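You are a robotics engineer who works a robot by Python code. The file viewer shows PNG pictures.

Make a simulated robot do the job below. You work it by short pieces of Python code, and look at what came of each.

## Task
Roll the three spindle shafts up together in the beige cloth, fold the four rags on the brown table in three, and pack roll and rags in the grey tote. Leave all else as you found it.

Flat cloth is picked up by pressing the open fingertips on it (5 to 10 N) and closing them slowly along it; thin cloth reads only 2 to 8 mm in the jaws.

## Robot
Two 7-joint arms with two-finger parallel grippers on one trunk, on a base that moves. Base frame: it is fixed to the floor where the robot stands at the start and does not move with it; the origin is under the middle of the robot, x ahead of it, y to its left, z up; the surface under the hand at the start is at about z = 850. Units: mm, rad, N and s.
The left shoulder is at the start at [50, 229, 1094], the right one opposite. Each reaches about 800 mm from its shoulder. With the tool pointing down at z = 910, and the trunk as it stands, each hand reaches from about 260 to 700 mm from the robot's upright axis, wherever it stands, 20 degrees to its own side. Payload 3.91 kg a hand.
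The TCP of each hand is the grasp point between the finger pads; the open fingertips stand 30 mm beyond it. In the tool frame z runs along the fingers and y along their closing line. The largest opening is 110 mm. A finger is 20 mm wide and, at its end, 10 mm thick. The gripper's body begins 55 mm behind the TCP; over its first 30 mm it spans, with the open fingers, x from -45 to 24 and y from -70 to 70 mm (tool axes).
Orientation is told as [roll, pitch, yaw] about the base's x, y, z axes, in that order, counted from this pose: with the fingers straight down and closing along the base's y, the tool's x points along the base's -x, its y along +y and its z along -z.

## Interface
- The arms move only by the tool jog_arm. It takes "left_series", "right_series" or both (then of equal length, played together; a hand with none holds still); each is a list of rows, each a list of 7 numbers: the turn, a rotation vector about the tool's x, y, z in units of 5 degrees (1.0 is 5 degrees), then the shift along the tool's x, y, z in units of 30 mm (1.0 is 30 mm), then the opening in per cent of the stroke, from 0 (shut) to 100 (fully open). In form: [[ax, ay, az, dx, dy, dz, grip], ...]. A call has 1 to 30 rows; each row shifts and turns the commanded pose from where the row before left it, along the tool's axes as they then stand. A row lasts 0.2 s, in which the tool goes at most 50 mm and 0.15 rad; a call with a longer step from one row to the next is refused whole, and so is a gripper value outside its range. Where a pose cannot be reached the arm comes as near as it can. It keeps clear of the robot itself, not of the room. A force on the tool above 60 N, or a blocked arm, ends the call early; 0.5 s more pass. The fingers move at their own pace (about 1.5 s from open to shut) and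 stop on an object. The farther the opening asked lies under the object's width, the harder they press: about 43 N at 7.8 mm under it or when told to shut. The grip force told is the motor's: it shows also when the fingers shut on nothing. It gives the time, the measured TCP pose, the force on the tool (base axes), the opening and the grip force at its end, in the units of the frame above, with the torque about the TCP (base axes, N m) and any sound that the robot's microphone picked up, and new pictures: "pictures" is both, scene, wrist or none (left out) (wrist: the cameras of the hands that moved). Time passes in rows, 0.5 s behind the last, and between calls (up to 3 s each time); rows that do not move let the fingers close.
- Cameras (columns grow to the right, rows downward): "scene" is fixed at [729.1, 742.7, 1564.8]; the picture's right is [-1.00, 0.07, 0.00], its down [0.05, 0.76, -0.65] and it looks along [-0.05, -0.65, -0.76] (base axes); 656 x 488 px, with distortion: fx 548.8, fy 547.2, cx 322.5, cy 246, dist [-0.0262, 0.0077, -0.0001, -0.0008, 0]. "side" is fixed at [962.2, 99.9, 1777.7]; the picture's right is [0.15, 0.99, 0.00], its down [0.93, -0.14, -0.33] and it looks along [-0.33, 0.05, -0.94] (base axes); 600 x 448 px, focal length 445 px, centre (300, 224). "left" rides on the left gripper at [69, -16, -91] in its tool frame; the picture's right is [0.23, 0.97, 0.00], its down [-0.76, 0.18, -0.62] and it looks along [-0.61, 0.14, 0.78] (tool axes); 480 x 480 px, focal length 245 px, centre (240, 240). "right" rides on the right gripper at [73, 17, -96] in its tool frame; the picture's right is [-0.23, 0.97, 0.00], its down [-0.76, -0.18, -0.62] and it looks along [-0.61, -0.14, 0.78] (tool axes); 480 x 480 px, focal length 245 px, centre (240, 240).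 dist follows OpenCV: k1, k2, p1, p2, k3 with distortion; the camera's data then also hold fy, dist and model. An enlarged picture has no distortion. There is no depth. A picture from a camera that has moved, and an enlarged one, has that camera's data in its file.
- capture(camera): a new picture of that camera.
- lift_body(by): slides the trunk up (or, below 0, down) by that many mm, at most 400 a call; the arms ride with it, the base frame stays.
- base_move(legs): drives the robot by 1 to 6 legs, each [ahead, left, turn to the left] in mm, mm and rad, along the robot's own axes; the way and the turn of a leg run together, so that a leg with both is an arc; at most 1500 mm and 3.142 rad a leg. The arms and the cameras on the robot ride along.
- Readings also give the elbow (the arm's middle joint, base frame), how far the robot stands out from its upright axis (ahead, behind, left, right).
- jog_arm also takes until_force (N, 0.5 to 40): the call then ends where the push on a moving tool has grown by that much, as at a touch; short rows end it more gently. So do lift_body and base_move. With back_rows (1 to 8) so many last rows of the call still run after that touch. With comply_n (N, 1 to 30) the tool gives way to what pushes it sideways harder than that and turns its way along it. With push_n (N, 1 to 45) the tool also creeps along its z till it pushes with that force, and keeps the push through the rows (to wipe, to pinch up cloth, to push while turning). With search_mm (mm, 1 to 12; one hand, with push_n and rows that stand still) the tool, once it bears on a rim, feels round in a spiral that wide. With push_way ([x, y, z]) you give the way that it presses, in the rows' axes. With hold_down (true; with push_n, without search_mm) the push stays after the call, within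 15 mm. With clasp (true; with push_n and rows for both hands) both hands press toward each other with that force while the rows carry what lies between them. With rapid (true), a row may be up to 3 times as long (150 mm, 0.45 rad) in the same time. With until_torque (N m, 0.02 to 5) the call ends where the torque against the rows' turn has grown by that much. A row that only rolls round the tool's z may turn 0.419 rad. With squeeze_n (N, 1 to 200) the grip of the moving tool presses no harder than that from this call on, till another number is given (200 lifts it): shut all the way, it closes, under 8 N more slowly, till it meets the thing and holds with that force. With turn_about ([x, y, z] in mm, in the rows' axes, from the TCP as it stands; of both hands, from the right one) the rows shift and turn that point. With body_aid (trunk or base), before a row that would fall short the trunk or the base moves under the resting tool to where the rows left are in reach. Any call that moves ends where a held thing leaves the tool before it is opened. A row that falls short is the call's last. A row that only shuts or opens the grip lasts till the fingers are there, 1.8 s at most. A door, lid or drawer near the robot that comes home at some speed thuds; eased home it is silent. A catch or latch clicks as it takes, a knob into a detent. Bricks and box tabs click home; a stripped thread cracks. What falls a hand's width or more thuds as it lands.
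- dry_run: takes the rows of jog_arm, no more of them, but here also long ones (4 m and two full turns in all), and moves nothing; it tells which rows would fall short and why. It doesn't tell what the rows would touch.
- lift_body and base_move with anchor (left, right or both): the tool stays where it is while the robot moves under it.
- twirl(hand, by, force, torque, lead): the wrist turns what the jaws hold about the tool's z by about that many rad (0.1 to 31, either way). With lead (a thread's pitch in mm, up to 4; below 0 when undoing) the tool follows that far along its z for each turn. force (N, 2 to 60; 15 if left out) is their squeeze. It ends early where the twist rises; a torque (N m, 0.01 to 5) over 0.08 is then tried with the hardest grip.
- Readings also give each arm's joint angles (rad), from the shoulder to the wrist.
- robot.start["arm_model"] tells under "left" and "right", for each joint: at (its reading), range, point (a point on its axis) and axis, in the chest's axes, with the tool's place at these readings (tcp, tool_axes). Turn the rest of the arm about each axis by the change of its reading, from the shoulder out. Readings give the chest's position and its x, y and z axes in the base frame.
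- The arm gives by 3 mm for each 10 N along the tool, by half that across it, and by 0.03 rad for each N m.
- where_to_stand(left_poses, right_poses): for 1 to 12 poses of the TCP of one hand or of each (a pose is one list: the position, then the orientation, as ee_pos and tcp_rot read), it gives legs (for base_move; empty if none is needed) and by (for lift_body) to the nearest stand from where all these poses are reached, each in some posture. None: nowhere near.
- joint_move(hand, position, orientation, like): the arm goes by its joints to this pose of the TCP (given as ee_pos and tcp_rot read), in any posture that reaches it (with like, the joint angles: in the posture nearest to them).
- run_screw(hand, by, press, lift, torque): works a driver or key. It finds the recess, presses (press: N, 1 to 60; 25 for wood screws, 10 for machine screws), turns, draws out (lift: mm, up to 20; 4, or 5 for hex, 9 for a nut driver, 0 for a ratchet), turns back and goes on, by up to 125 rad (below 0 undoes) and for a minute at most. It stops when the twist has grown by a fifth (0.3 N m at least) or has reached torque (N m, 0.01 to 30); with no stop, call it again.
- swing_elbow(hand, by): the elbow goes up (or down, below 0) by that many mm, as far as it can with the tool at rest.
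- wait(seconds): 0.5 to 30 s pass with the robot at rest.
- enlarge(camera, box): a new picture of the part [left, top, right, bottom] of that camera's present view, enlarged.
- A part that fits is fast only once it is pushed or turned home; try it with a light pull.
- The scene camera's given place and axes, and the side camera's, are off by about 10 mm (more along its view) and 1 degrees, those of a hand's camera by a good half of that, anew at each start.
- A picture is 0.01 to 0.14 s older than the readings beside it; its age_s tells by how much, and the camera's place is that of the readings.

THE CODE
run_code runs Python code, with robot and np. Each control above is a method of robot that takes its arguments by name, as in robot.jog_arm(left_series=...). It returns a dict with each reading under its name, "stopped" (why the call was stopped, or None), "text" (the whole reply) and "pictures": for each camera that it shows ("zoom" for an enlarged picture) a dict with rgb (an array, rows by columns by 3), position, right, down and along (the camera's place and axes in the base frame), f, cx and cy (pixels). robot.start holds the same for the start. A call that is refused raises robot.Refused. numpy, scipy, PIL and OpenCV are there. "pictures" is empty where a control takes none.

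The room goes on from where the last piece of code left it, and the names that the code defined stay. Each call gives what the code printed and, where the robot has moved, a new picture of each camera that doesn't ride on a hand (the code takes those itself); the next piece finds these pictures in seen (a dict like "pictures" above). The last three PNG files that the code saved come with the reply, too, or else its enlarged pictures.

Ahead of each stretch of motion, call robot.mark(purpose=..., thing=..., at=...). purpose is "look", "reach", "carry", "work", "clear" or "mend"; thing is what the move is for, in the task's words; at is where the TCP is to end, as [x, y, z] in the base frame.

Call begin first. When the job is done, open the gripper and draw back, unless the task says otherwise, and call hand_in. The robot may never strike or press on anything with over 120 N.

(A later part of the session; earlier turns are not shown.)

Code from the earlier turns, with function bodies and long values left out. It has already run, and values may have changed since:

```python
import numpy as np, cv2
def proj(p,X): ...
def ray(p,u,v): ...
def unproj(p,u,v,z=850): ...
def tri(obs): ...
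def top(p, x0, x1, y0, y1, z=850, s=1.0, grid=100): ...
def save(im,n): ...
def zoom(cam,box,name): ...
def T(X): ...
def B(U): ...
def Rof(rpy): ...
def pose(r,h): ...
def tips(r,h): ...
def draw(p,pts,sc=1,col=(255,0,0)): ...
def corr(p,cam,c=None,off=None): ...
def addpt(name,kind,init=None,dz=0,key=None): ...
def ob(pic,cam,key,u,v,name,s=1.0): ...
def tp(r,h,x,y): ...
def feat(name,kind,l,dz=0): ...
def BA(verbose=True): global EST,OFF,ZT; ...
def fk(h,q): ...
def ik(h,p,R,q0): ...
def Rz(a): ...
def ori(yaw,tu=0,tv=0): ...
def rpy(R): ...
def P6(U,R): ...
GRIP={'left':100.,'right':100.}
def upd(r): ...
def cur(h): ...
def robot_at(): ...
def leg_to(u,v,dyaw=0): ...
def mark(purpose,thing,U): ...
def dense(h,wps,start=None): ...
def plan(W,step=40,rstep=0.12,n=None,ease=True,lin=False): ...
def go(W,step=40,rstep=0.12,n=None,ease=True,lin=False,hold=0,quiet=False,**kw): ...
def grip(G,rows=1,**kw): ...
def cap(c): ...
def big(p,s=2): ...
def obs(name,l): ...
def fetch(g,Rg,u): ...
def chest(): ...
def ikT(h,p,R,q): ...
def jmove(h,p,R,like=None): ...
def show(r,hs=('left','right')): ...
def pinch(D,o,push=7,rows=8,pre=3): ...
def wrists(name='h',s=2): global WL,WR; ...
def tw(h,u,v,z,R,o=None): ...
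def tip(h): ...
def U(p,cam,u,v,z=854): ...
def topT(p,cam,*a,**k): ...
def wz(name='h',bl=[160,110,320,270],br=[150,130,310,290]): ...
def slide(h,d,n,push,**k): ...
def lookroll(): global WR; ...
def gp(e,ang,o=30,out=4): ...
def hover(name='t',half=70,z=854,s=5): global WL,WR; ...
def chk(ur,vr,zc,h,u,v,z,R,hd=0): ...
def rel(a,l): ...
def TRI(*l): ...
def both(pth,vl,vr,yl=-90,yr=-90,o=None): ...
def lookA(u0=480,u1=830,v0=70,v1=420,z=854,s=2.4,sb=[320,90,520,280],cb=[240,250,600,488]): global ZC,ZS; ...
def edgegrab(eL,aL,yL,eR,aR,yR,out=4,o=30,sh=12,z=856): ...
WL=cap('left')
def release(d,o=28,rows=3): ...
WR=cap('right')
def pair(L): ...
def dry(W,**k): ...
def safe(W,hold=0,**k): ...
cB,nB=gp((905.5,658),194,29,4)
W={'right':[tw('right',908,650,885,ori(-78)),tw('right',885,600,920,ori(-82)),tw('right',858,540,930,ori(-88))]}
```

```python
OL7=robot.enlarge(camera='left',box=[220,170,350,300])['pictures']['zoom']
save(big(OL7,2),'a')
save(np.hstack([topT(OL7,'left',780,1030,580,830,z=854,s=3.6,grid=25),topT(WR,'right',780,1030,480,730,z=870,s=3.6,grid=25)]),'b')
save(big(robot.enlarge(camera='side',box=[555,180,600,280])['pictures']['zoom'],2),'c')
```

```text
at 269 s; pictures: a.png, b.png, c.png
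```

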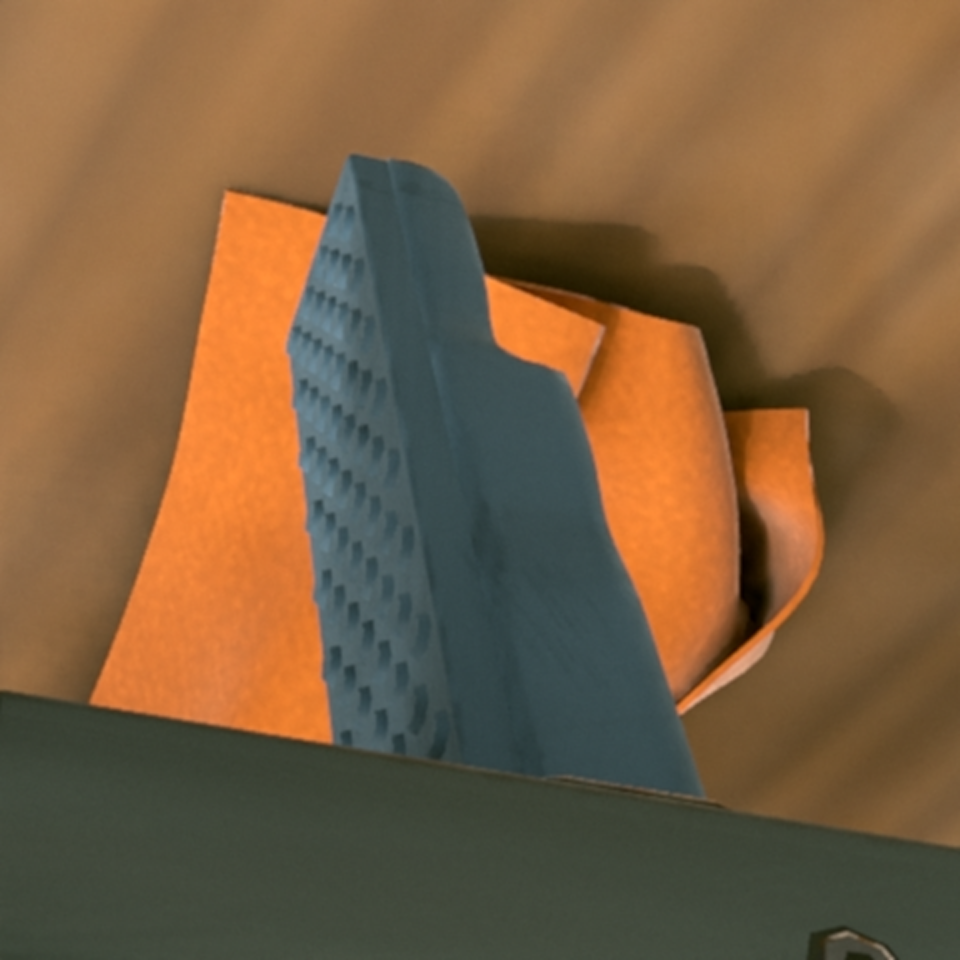

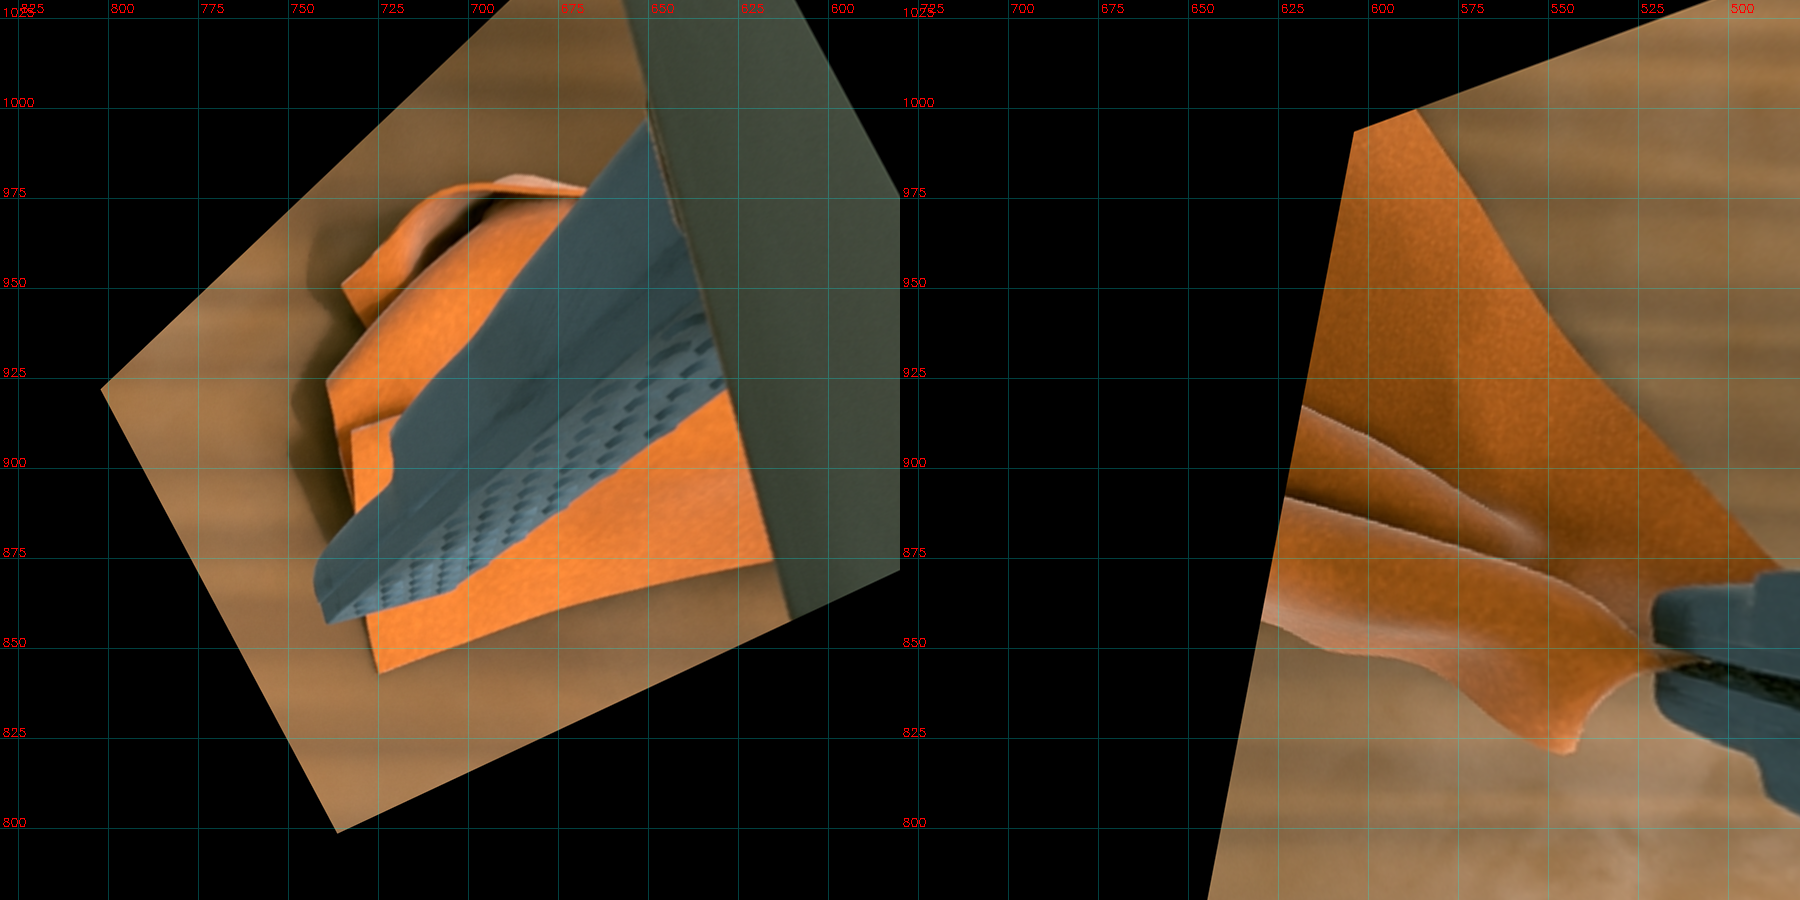

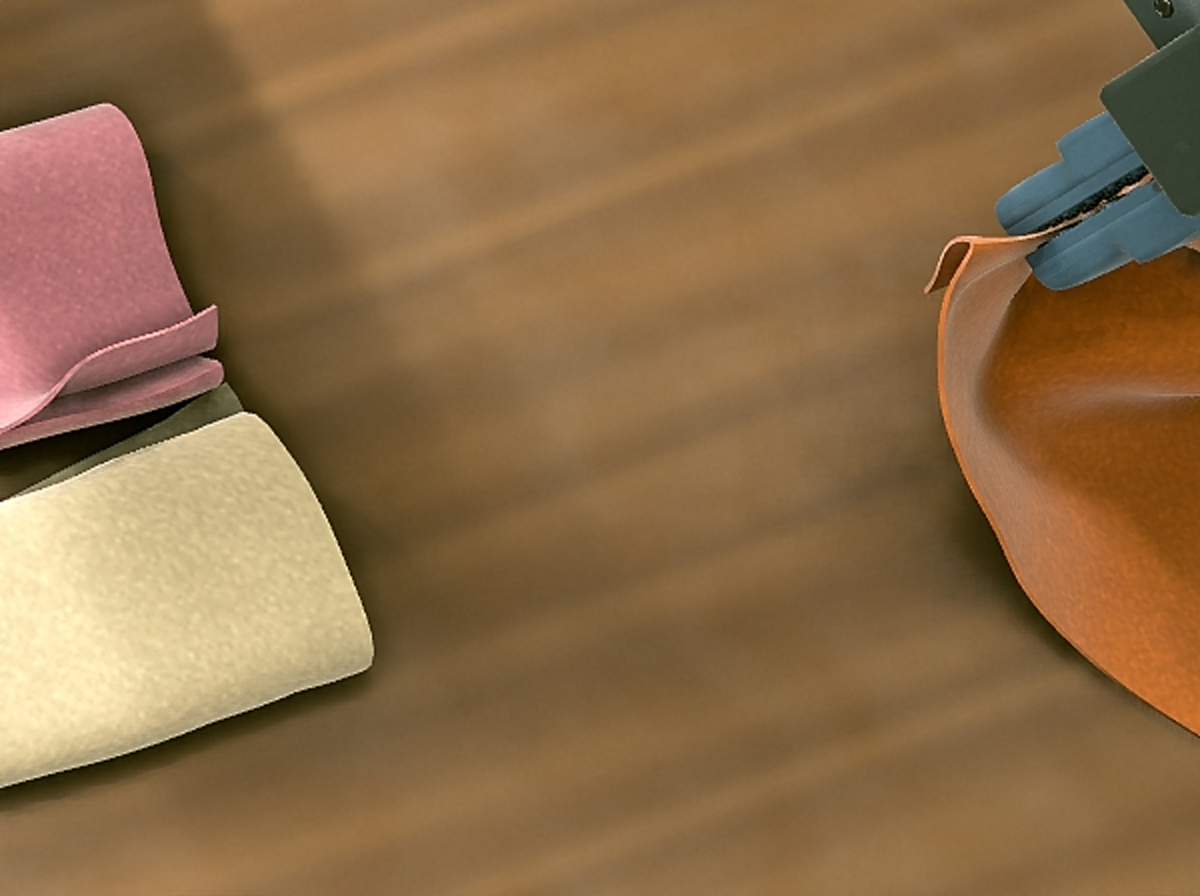

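```python
cA,nA=gp((851,702),199,31,4); print(cA)
mark('reach','orange rag: left corner',[*cA,886])
W={'left':[tw('left',842,722,920,ori(-72),31),tw('left',cA[0]-3,cA[1]+2,890,ori(-71),31)]}
r=safe(W,step=25,hold=1)
hover('h',z=855)
OL8=robot.enlarge(camera='left',box=[170,80,410,320])['pictures']['zoom']; save(big(OL8,2),'a')
```

```text
[861.9 705.7]
8 rows: every row is in reach
t=271.0 stopped=None
 left: [857.8 718.9 914.7] yaw -71.1 tu -0.0 tv 0.1 F [0.5 0.2 0.3] open 30.5 gf 0.0 elbow [ 577.6  827.5 1122.9] 
left tip [858.7 708.  889.7]
right tip [857.9 539.5 926.1]
at 271 s; pictures: scene, side, h.png, a.png
```

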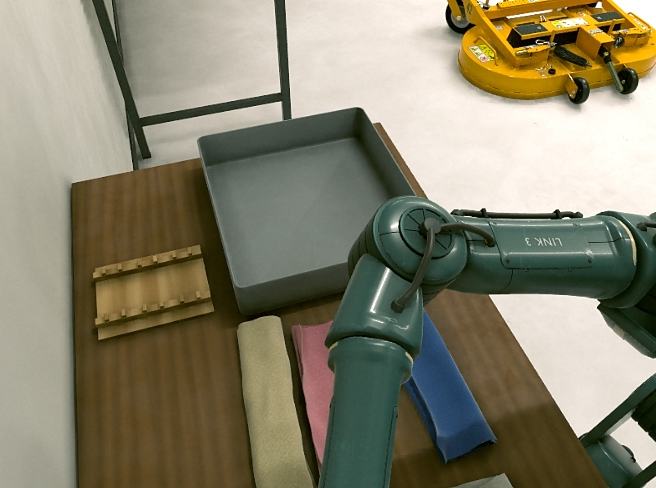

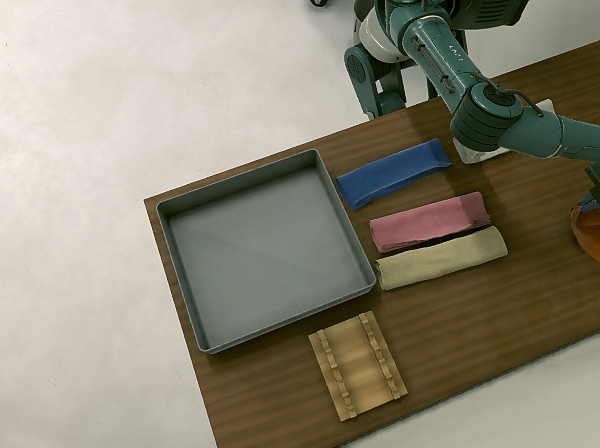

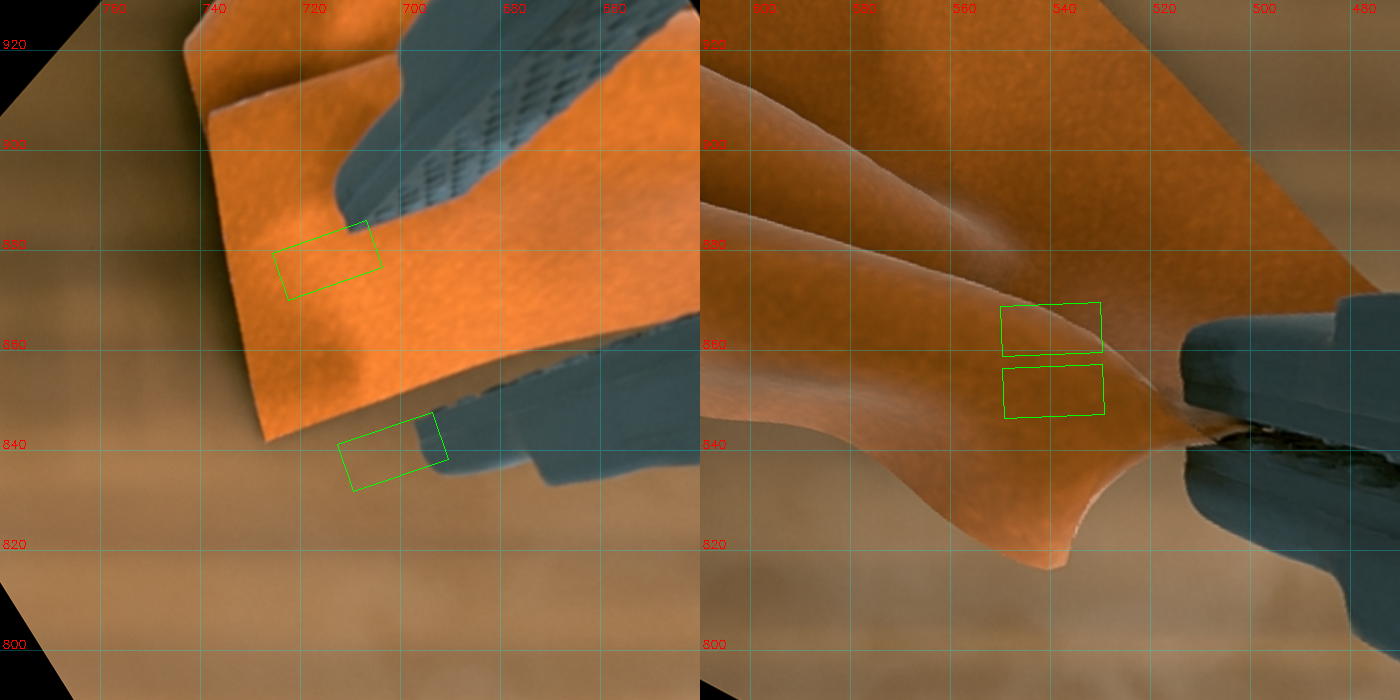

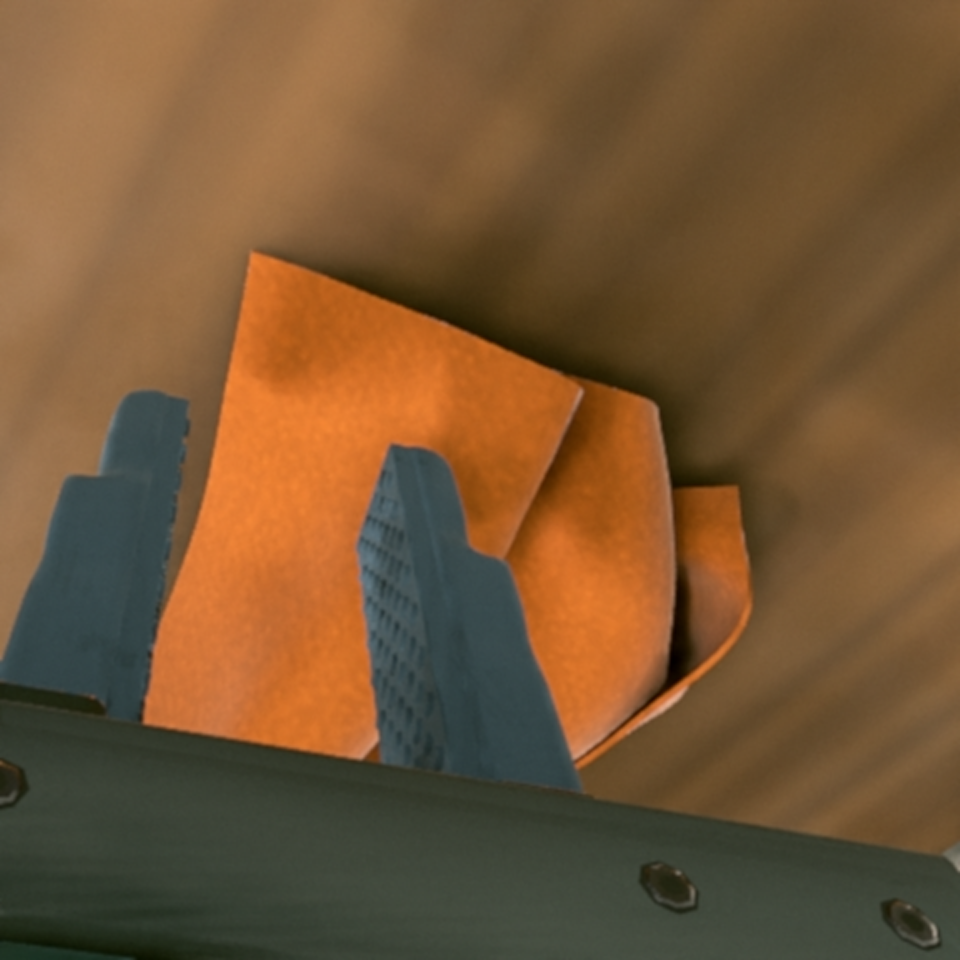

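```python
cA,nA=gp((850.5,703.5),199.5,30,4); print(cA)
W={'left':[tw('left',*cA,871,ori(-70.5),30),tw('left',*cA,856,ori(-70.5),30)]}
go(W,step=16,quiet=True)
r=pinch({'left':[*(-10*nA),0]},30,rows=7,pre=2); print(tip('left'))
wz(bl=[150,90,350,290],br=[150,110,330,290])
```

```text
[860.9 707.2]
t=274.8 stopped=None
 left: [868.7 721.7 881.7] yaw -70.2 tu 0.3 tv 0.2 F [-1.2 -0.6  7.2] open 0.5 gf 0.6 elbow [ 582.3  809.1 1102.1] 
[869.9 710.8 856.7]
at 275 s; pictures: scene, side, h.png
```

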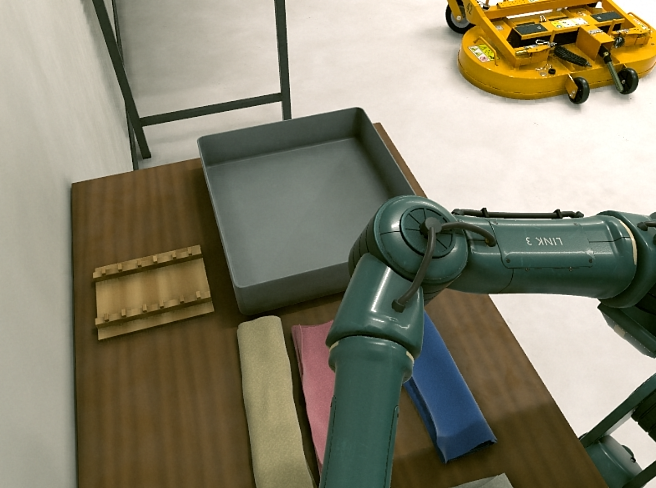

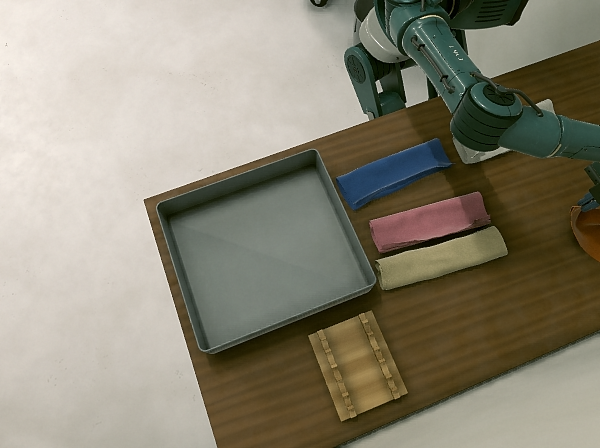

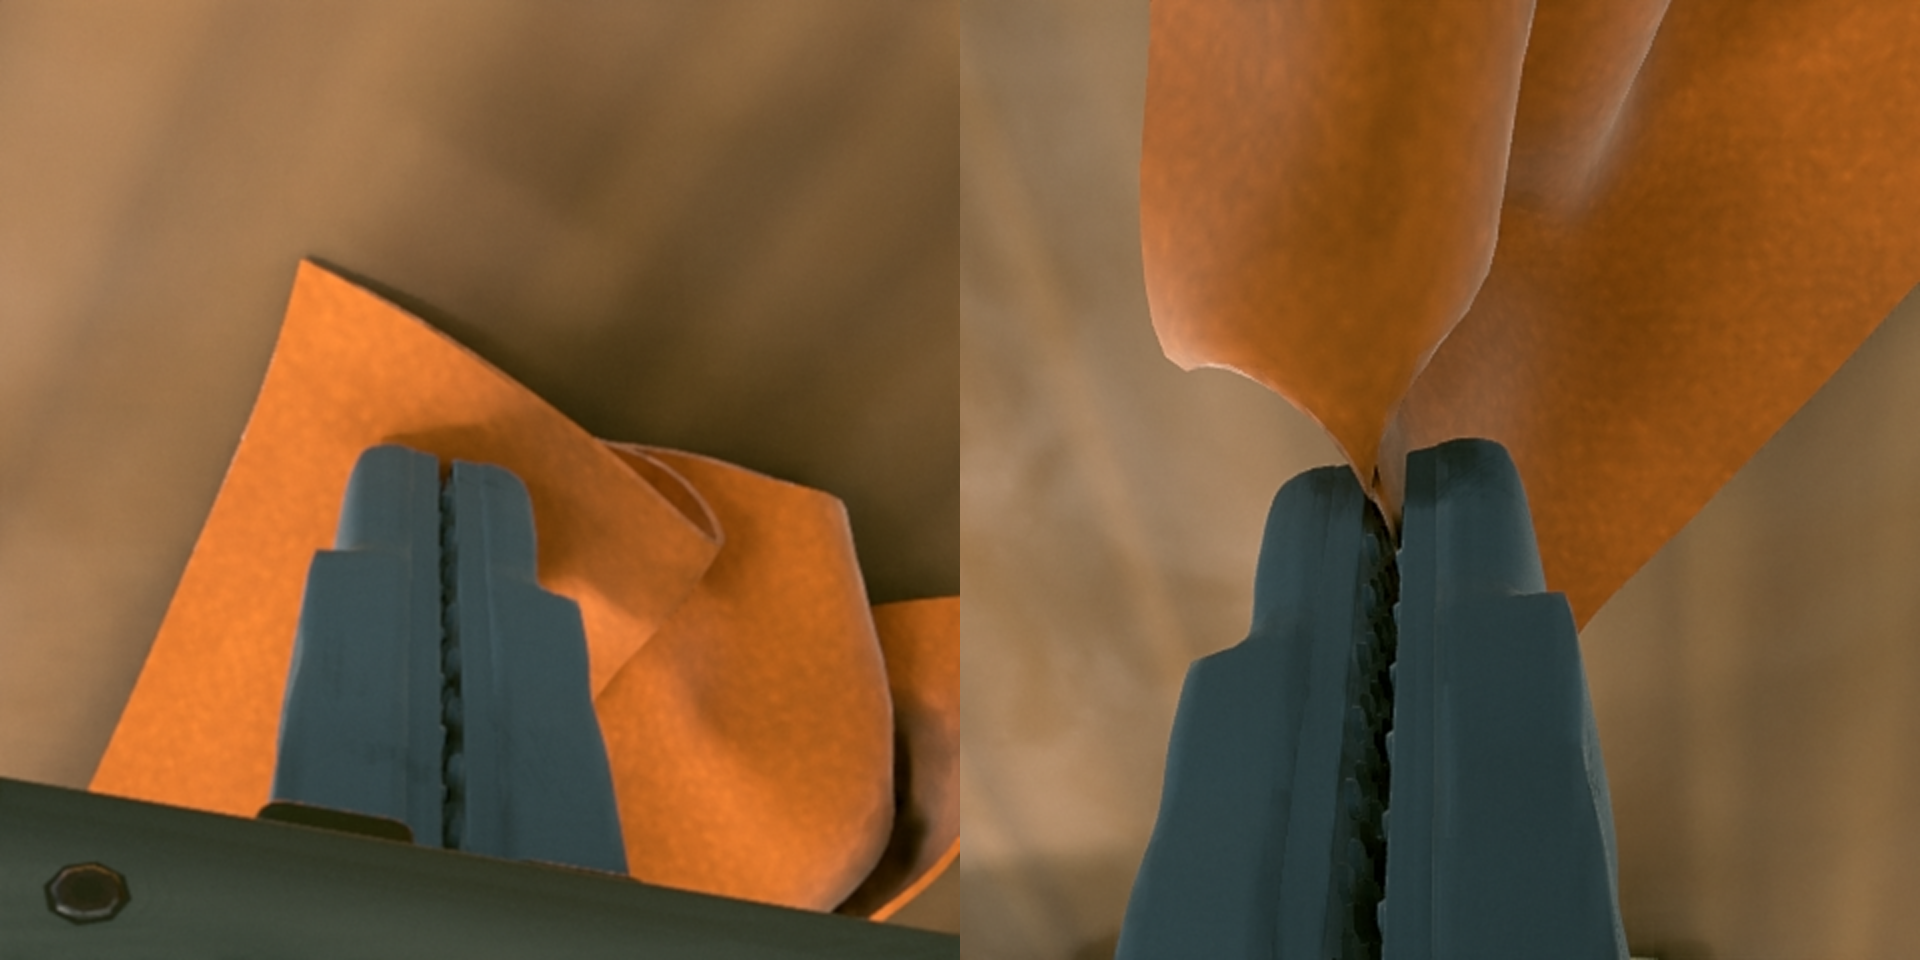

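```python
def pinch2(D,push=7,rows=8,pre=2):
    ser={}
    for h,d in D.items():
        p,R=cur(h); dt=R.T@np.array(d,float)/rows/30
        rr=[[0,0,0,0,0,0,GRIP[h]]]*pre
        for k in range(rows): rr.append([0,0,0,*[float(x) for x in dt],float(GRIP[h]*(1-(k+1)/rows))])
        rr+=[[0,0,0,0,0,0,0]]*2
        ser[h+'_series']=rr
    r=upd(robot.jog_arm(**ser,push_n=push))
    for h in D: GRIP[h]=0.
    show(r,list(D)); return r
RA=Rz(np.radians(19))@ori(-90,6)
cA,nA=gp((847,712),199,30,4); print(cA)
mark('mend','orange rag: left corner again',[*cA,886])
W={'left':[tw('left',868,711,868,ori(-70.5),6),tw('left',*cA,875,RA,30)]}
r=go(W,n=5,hold=1)
hover('h',z=855)
OL8=robot.enlarge(camera='left',box=[170,80,410,320])['pictures']['zoom']; save(big(OL8,2),'a')
```

```text
[857.4 715.6]
t=276.1 stopped=None
 left: [853.7 725.5 896.3] yaw -70.9 tu 5.8 tv 1.9 F [ 0.7 -0.1  0. ] open 30.0 gf 0.0 elbow [ 569.9  856.3 1123.9] 
left tip [857.7 715.5 871.5]
right tip [857.9 539.5 926.3]
at 276 s; pictures: scene, side, h.png, a.png
```

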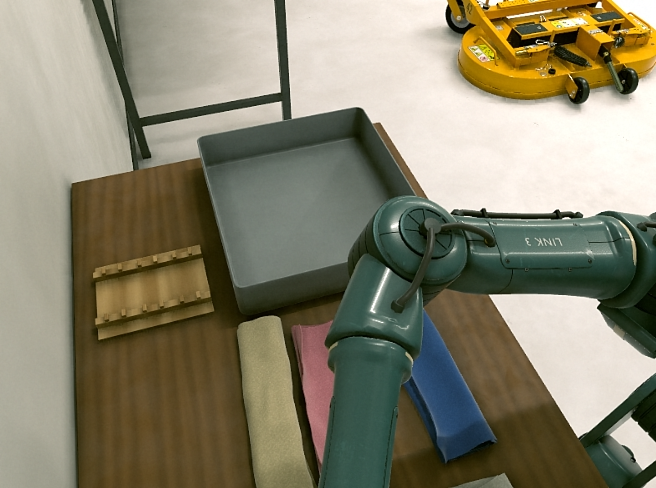

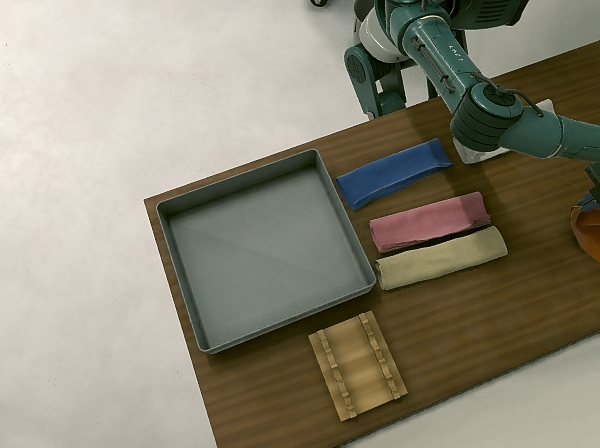

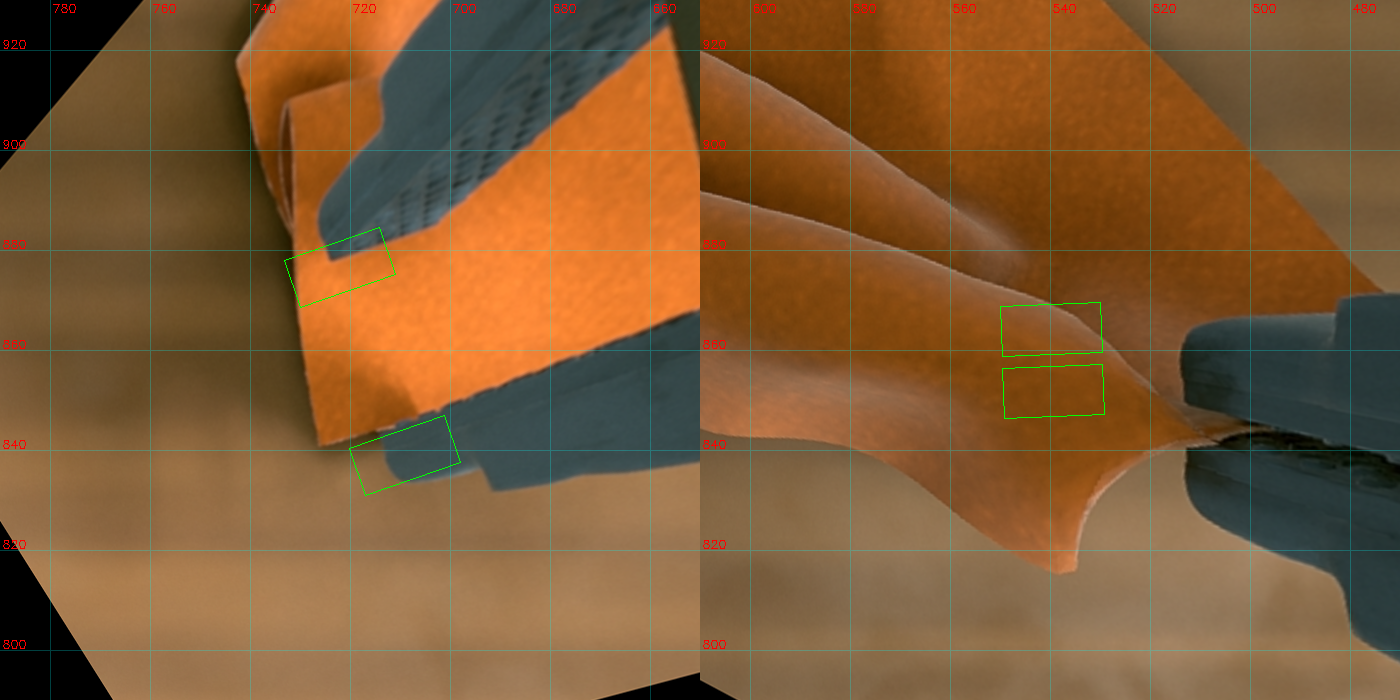

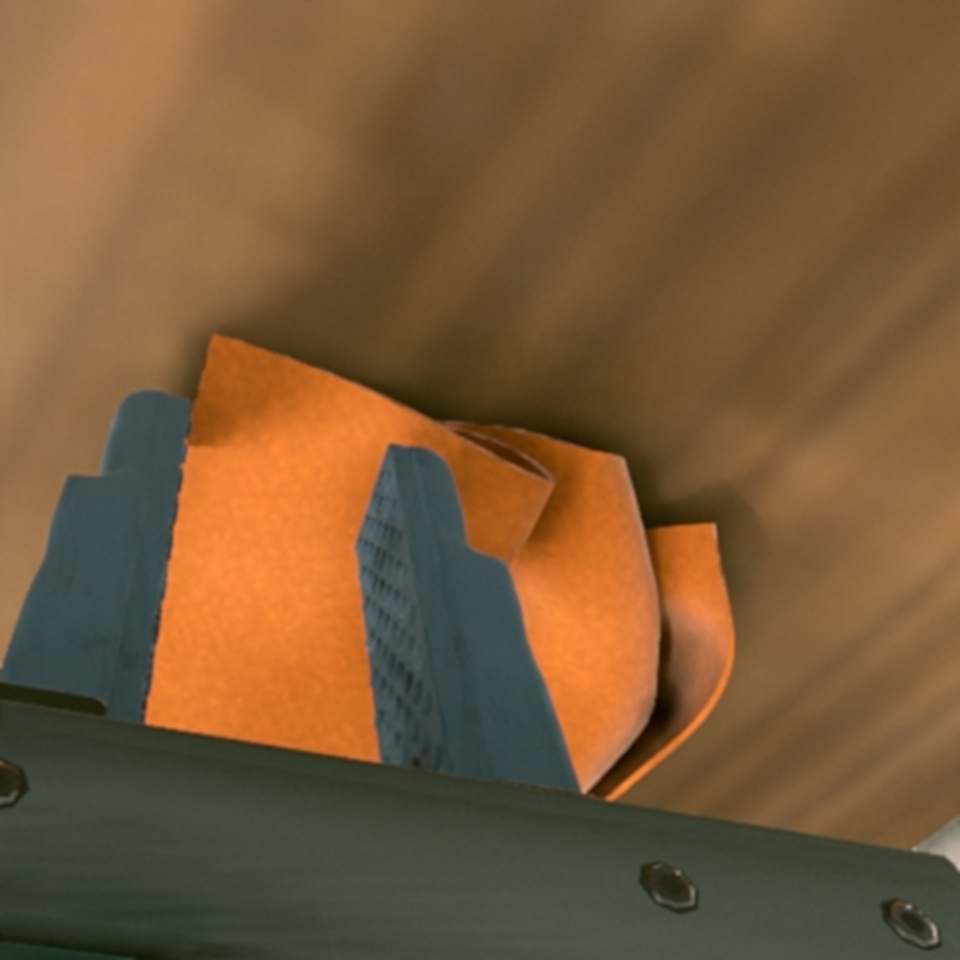

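```python
cA,nA=gp((846.5,709),199,30,4.5); print(cA)
go({'left':[tw('left',*cA,858,RA,30)]},n=2,ease=False,quiet=True)
r=pinch2({'left':[*(-8*nA),-1.8]},push=8,rows=8,pre=3); print(tip('left'))
wz(bl=[150,90,350,290],br=[150,110,330,290])
```

```text
[856.4 712.4]
t=279.8 stopped=None
 left: [861.2 724.9 880.9] yaw -71.1 tu 5.5 tv 1.7 F [-1.7 -0.2  8.5] open 2.7 gf 26.8 elbow [ 573.5  844.9 1111.1] 
[865.1 714.7 856.1]
at 280 s; pictures: scene, side, h.png
```

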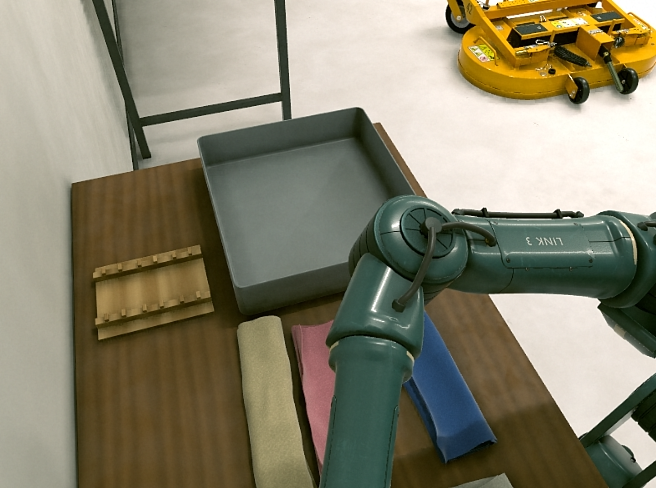

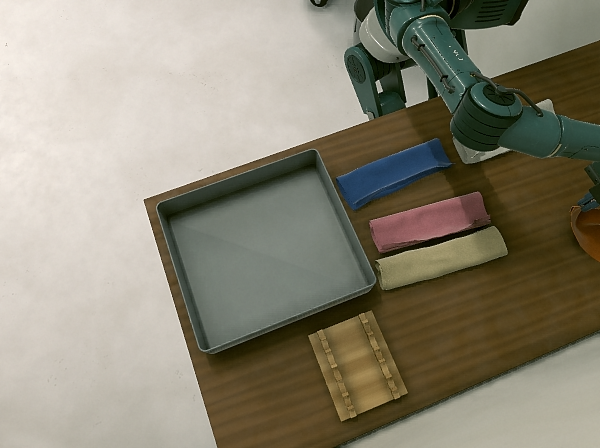

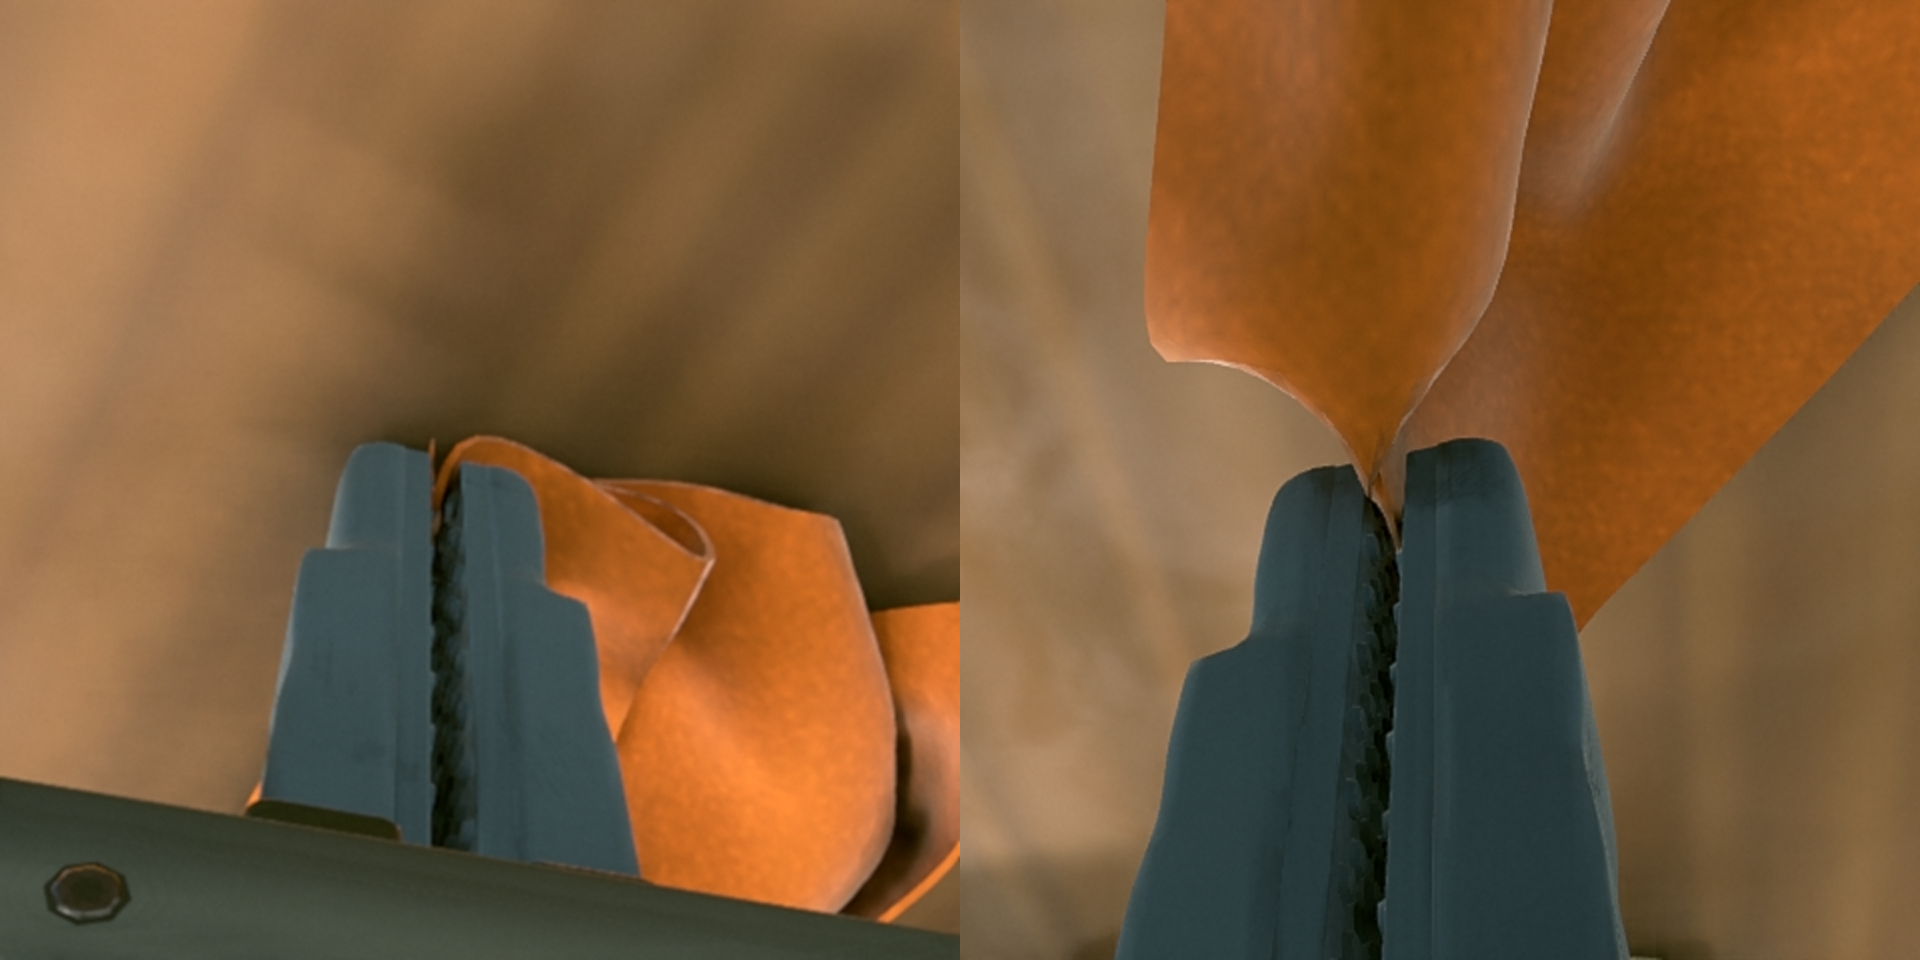

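```python
mark('work','orange rag: lift by two corners so that it hangs open',[765,555,1170])
W={'left':[tw('left',852,702,915,ori(-78,2)),tw('left',818,678,1025,ori(-86)),tw('left',765,654,1140,ori(-90))],
   'right':[tw('right',848,513,945,ori(-89)),tw('right',818,484,1032,ori(-90)),tw('right',765,457,1140,ori(-90))]}
r=safe(W,step=26,hold=2)
print(tip('left'),tip('right'))
wrists()
save(big(robot.enlarge(camera='side',box=[440,40,600,260])['pictures']['zoom'],2),'a')
```

```text
15 rows: every row is in reach
t=283.3 stopped=None
 left: [ 764.   664.4 1159.9] yaw -90.0 tu -0.0 tv 0.3 F [ 0.5  0.2 -0.1] open 2.4 gf 27.0 elbow [ 535.6  832.3 1252. ]
 right: [ 765.8  456.6 1169.8] yaw -90.0 tu -0.2 tv 0.2 F [0.7 0.4 0. ] open 2.4 gf 43.6 elbow [ 644.   199.2 1262.2] 
[ 765.   653.6 1134.9] [ 765.7  456.7 1139.8]
at 285 s; pictures: scene, side, h.png, a.png
```

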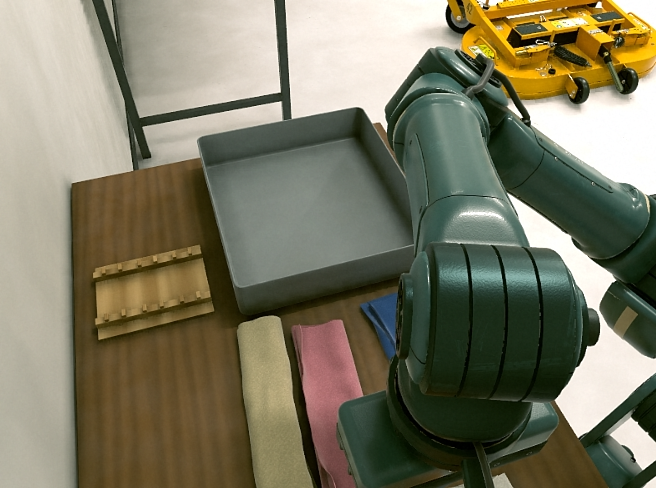

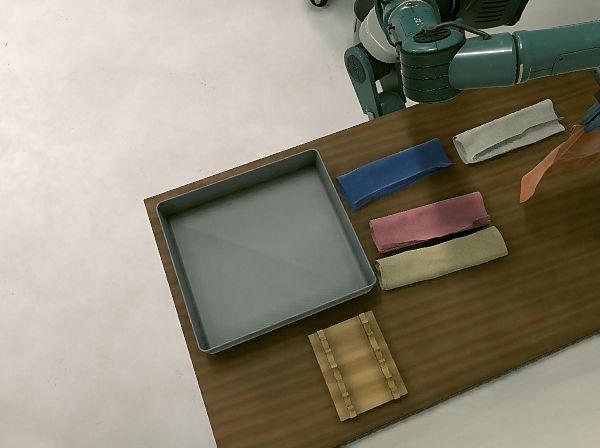

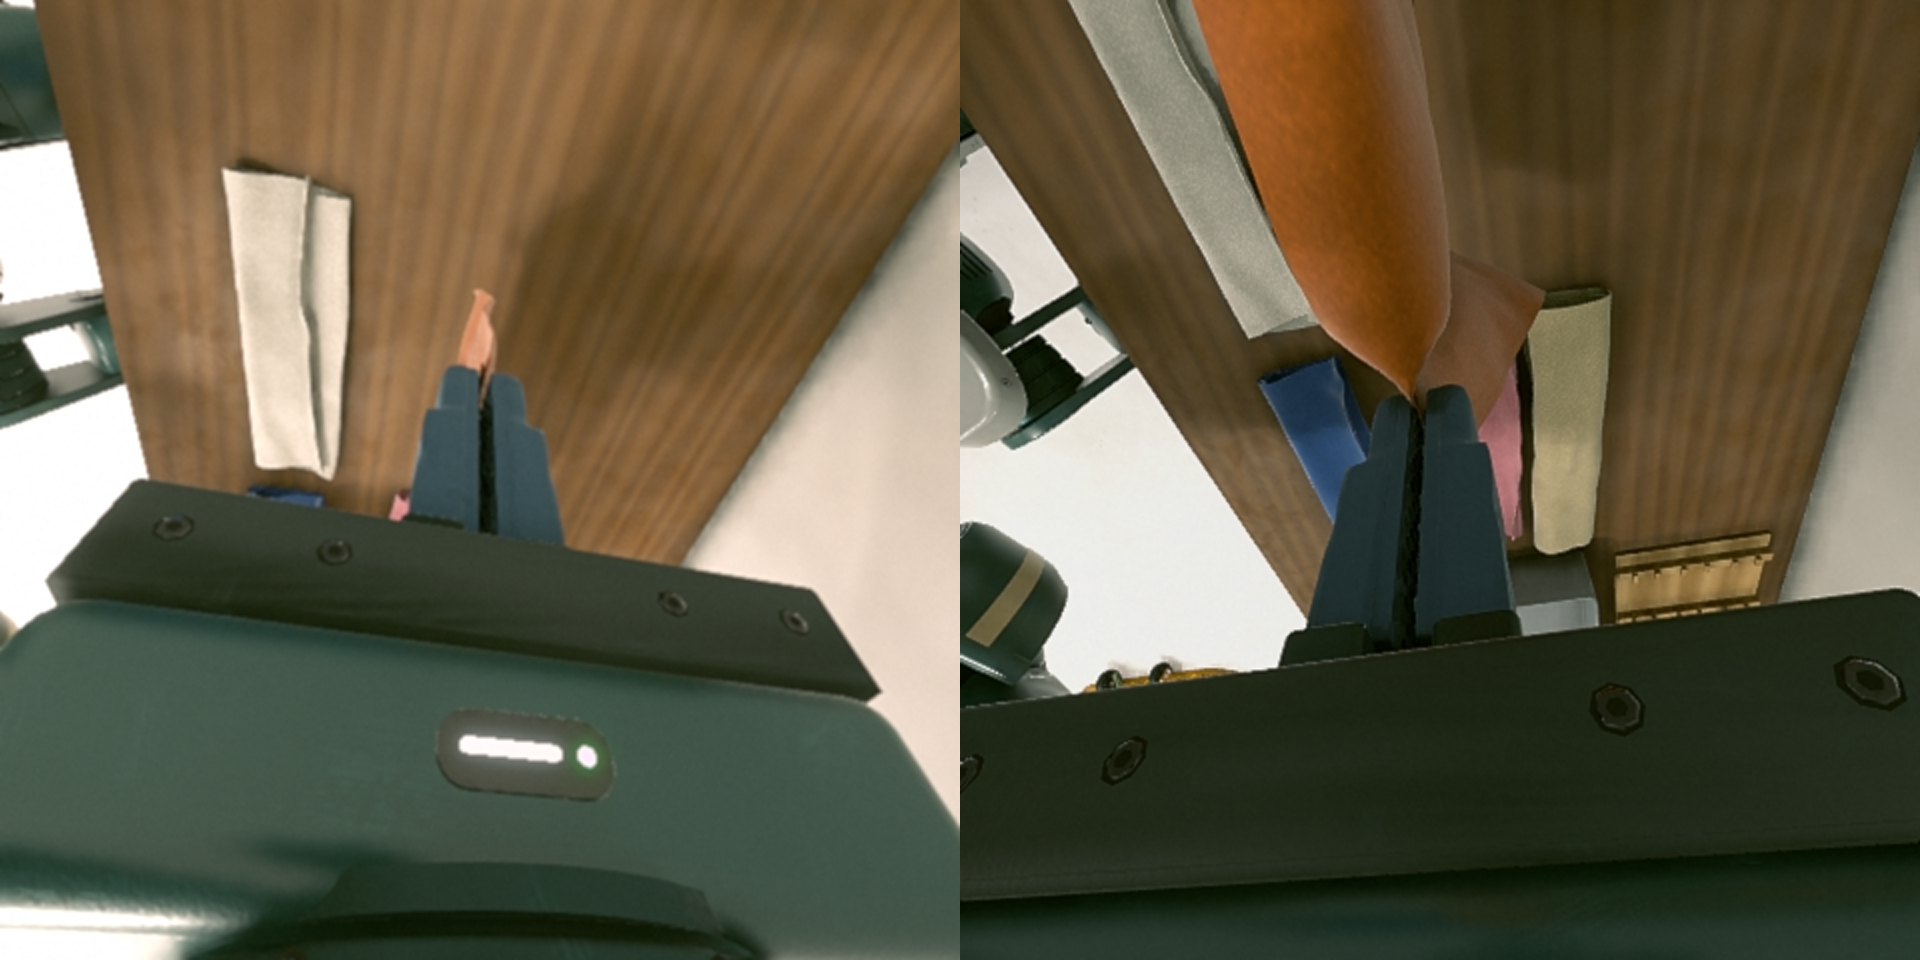

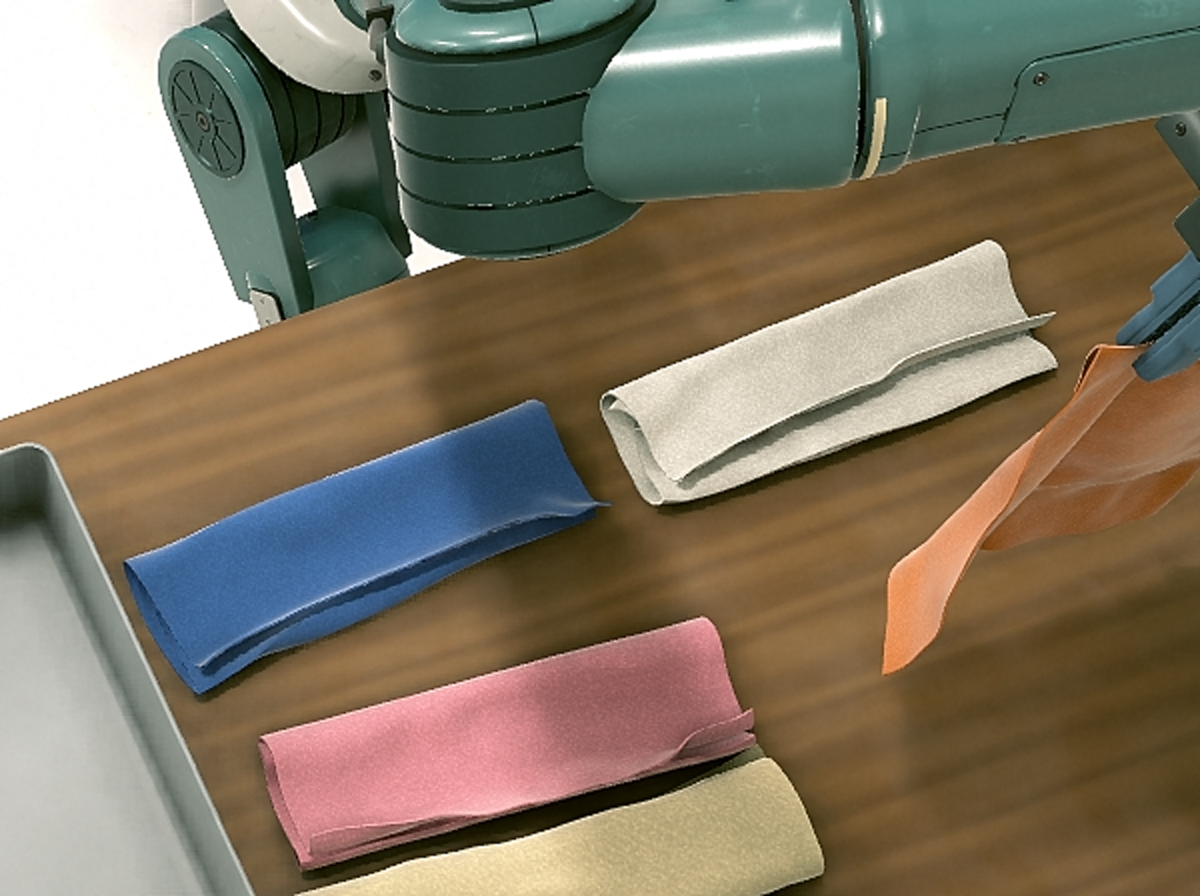

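```python
sd=cap('side')
print('E',TRI((sd,'side',520,203),(WR,'right',291.5,145)))
print('H',[U(WL,'left',241,146,z) for z in (880,900,920)])
mark('work','orange rag: square up to lay it out',[765,555,1170])
r=upd(robot.base_move(legs=[leg_to(308,500,0)],anchor='both')); show(r); print(robot_at(),tip('left'),tip('right'))
wrists()
save(big(robot.enlarge(camera='side',box=[500,90,600,220])['pictures']['zoom'],2),'a')
```

```text
E (array([815.3, 414.9, 940.1]), [array([3.6, 3.3]), array([-6.9,  3.8])])
H [array([777.9, 611.6, 880. ]), array([776.4, 617.5, 900. ]), array([774.8, 623.4, 920. ])]
t=289.0 stopped=None
 left: [ 764.6  663.6 1160.2] yaw -90.4 tu 0.0 tv 0.2 F [ 0.7 -0.6 -0.2] open 2.4 gf 27.2 elbow [ 589.   881.3 1240.8]
 right: [ 765.8  455.4 1169.2] yaw -90.4 tu 0.0 tv 0.3 F [1.2 0.  0. ] open 2.4 gf 43.0 elbow [ 606.   212.2 1280. ] 
(array([309. , 495.6]), np.float64(-0.15115383004339406)) [ 765.6  652.7 1135.2] [ 765.8  455.5 1139.2]
at 290 s; pictures: scene, side, h.png, a.png
```

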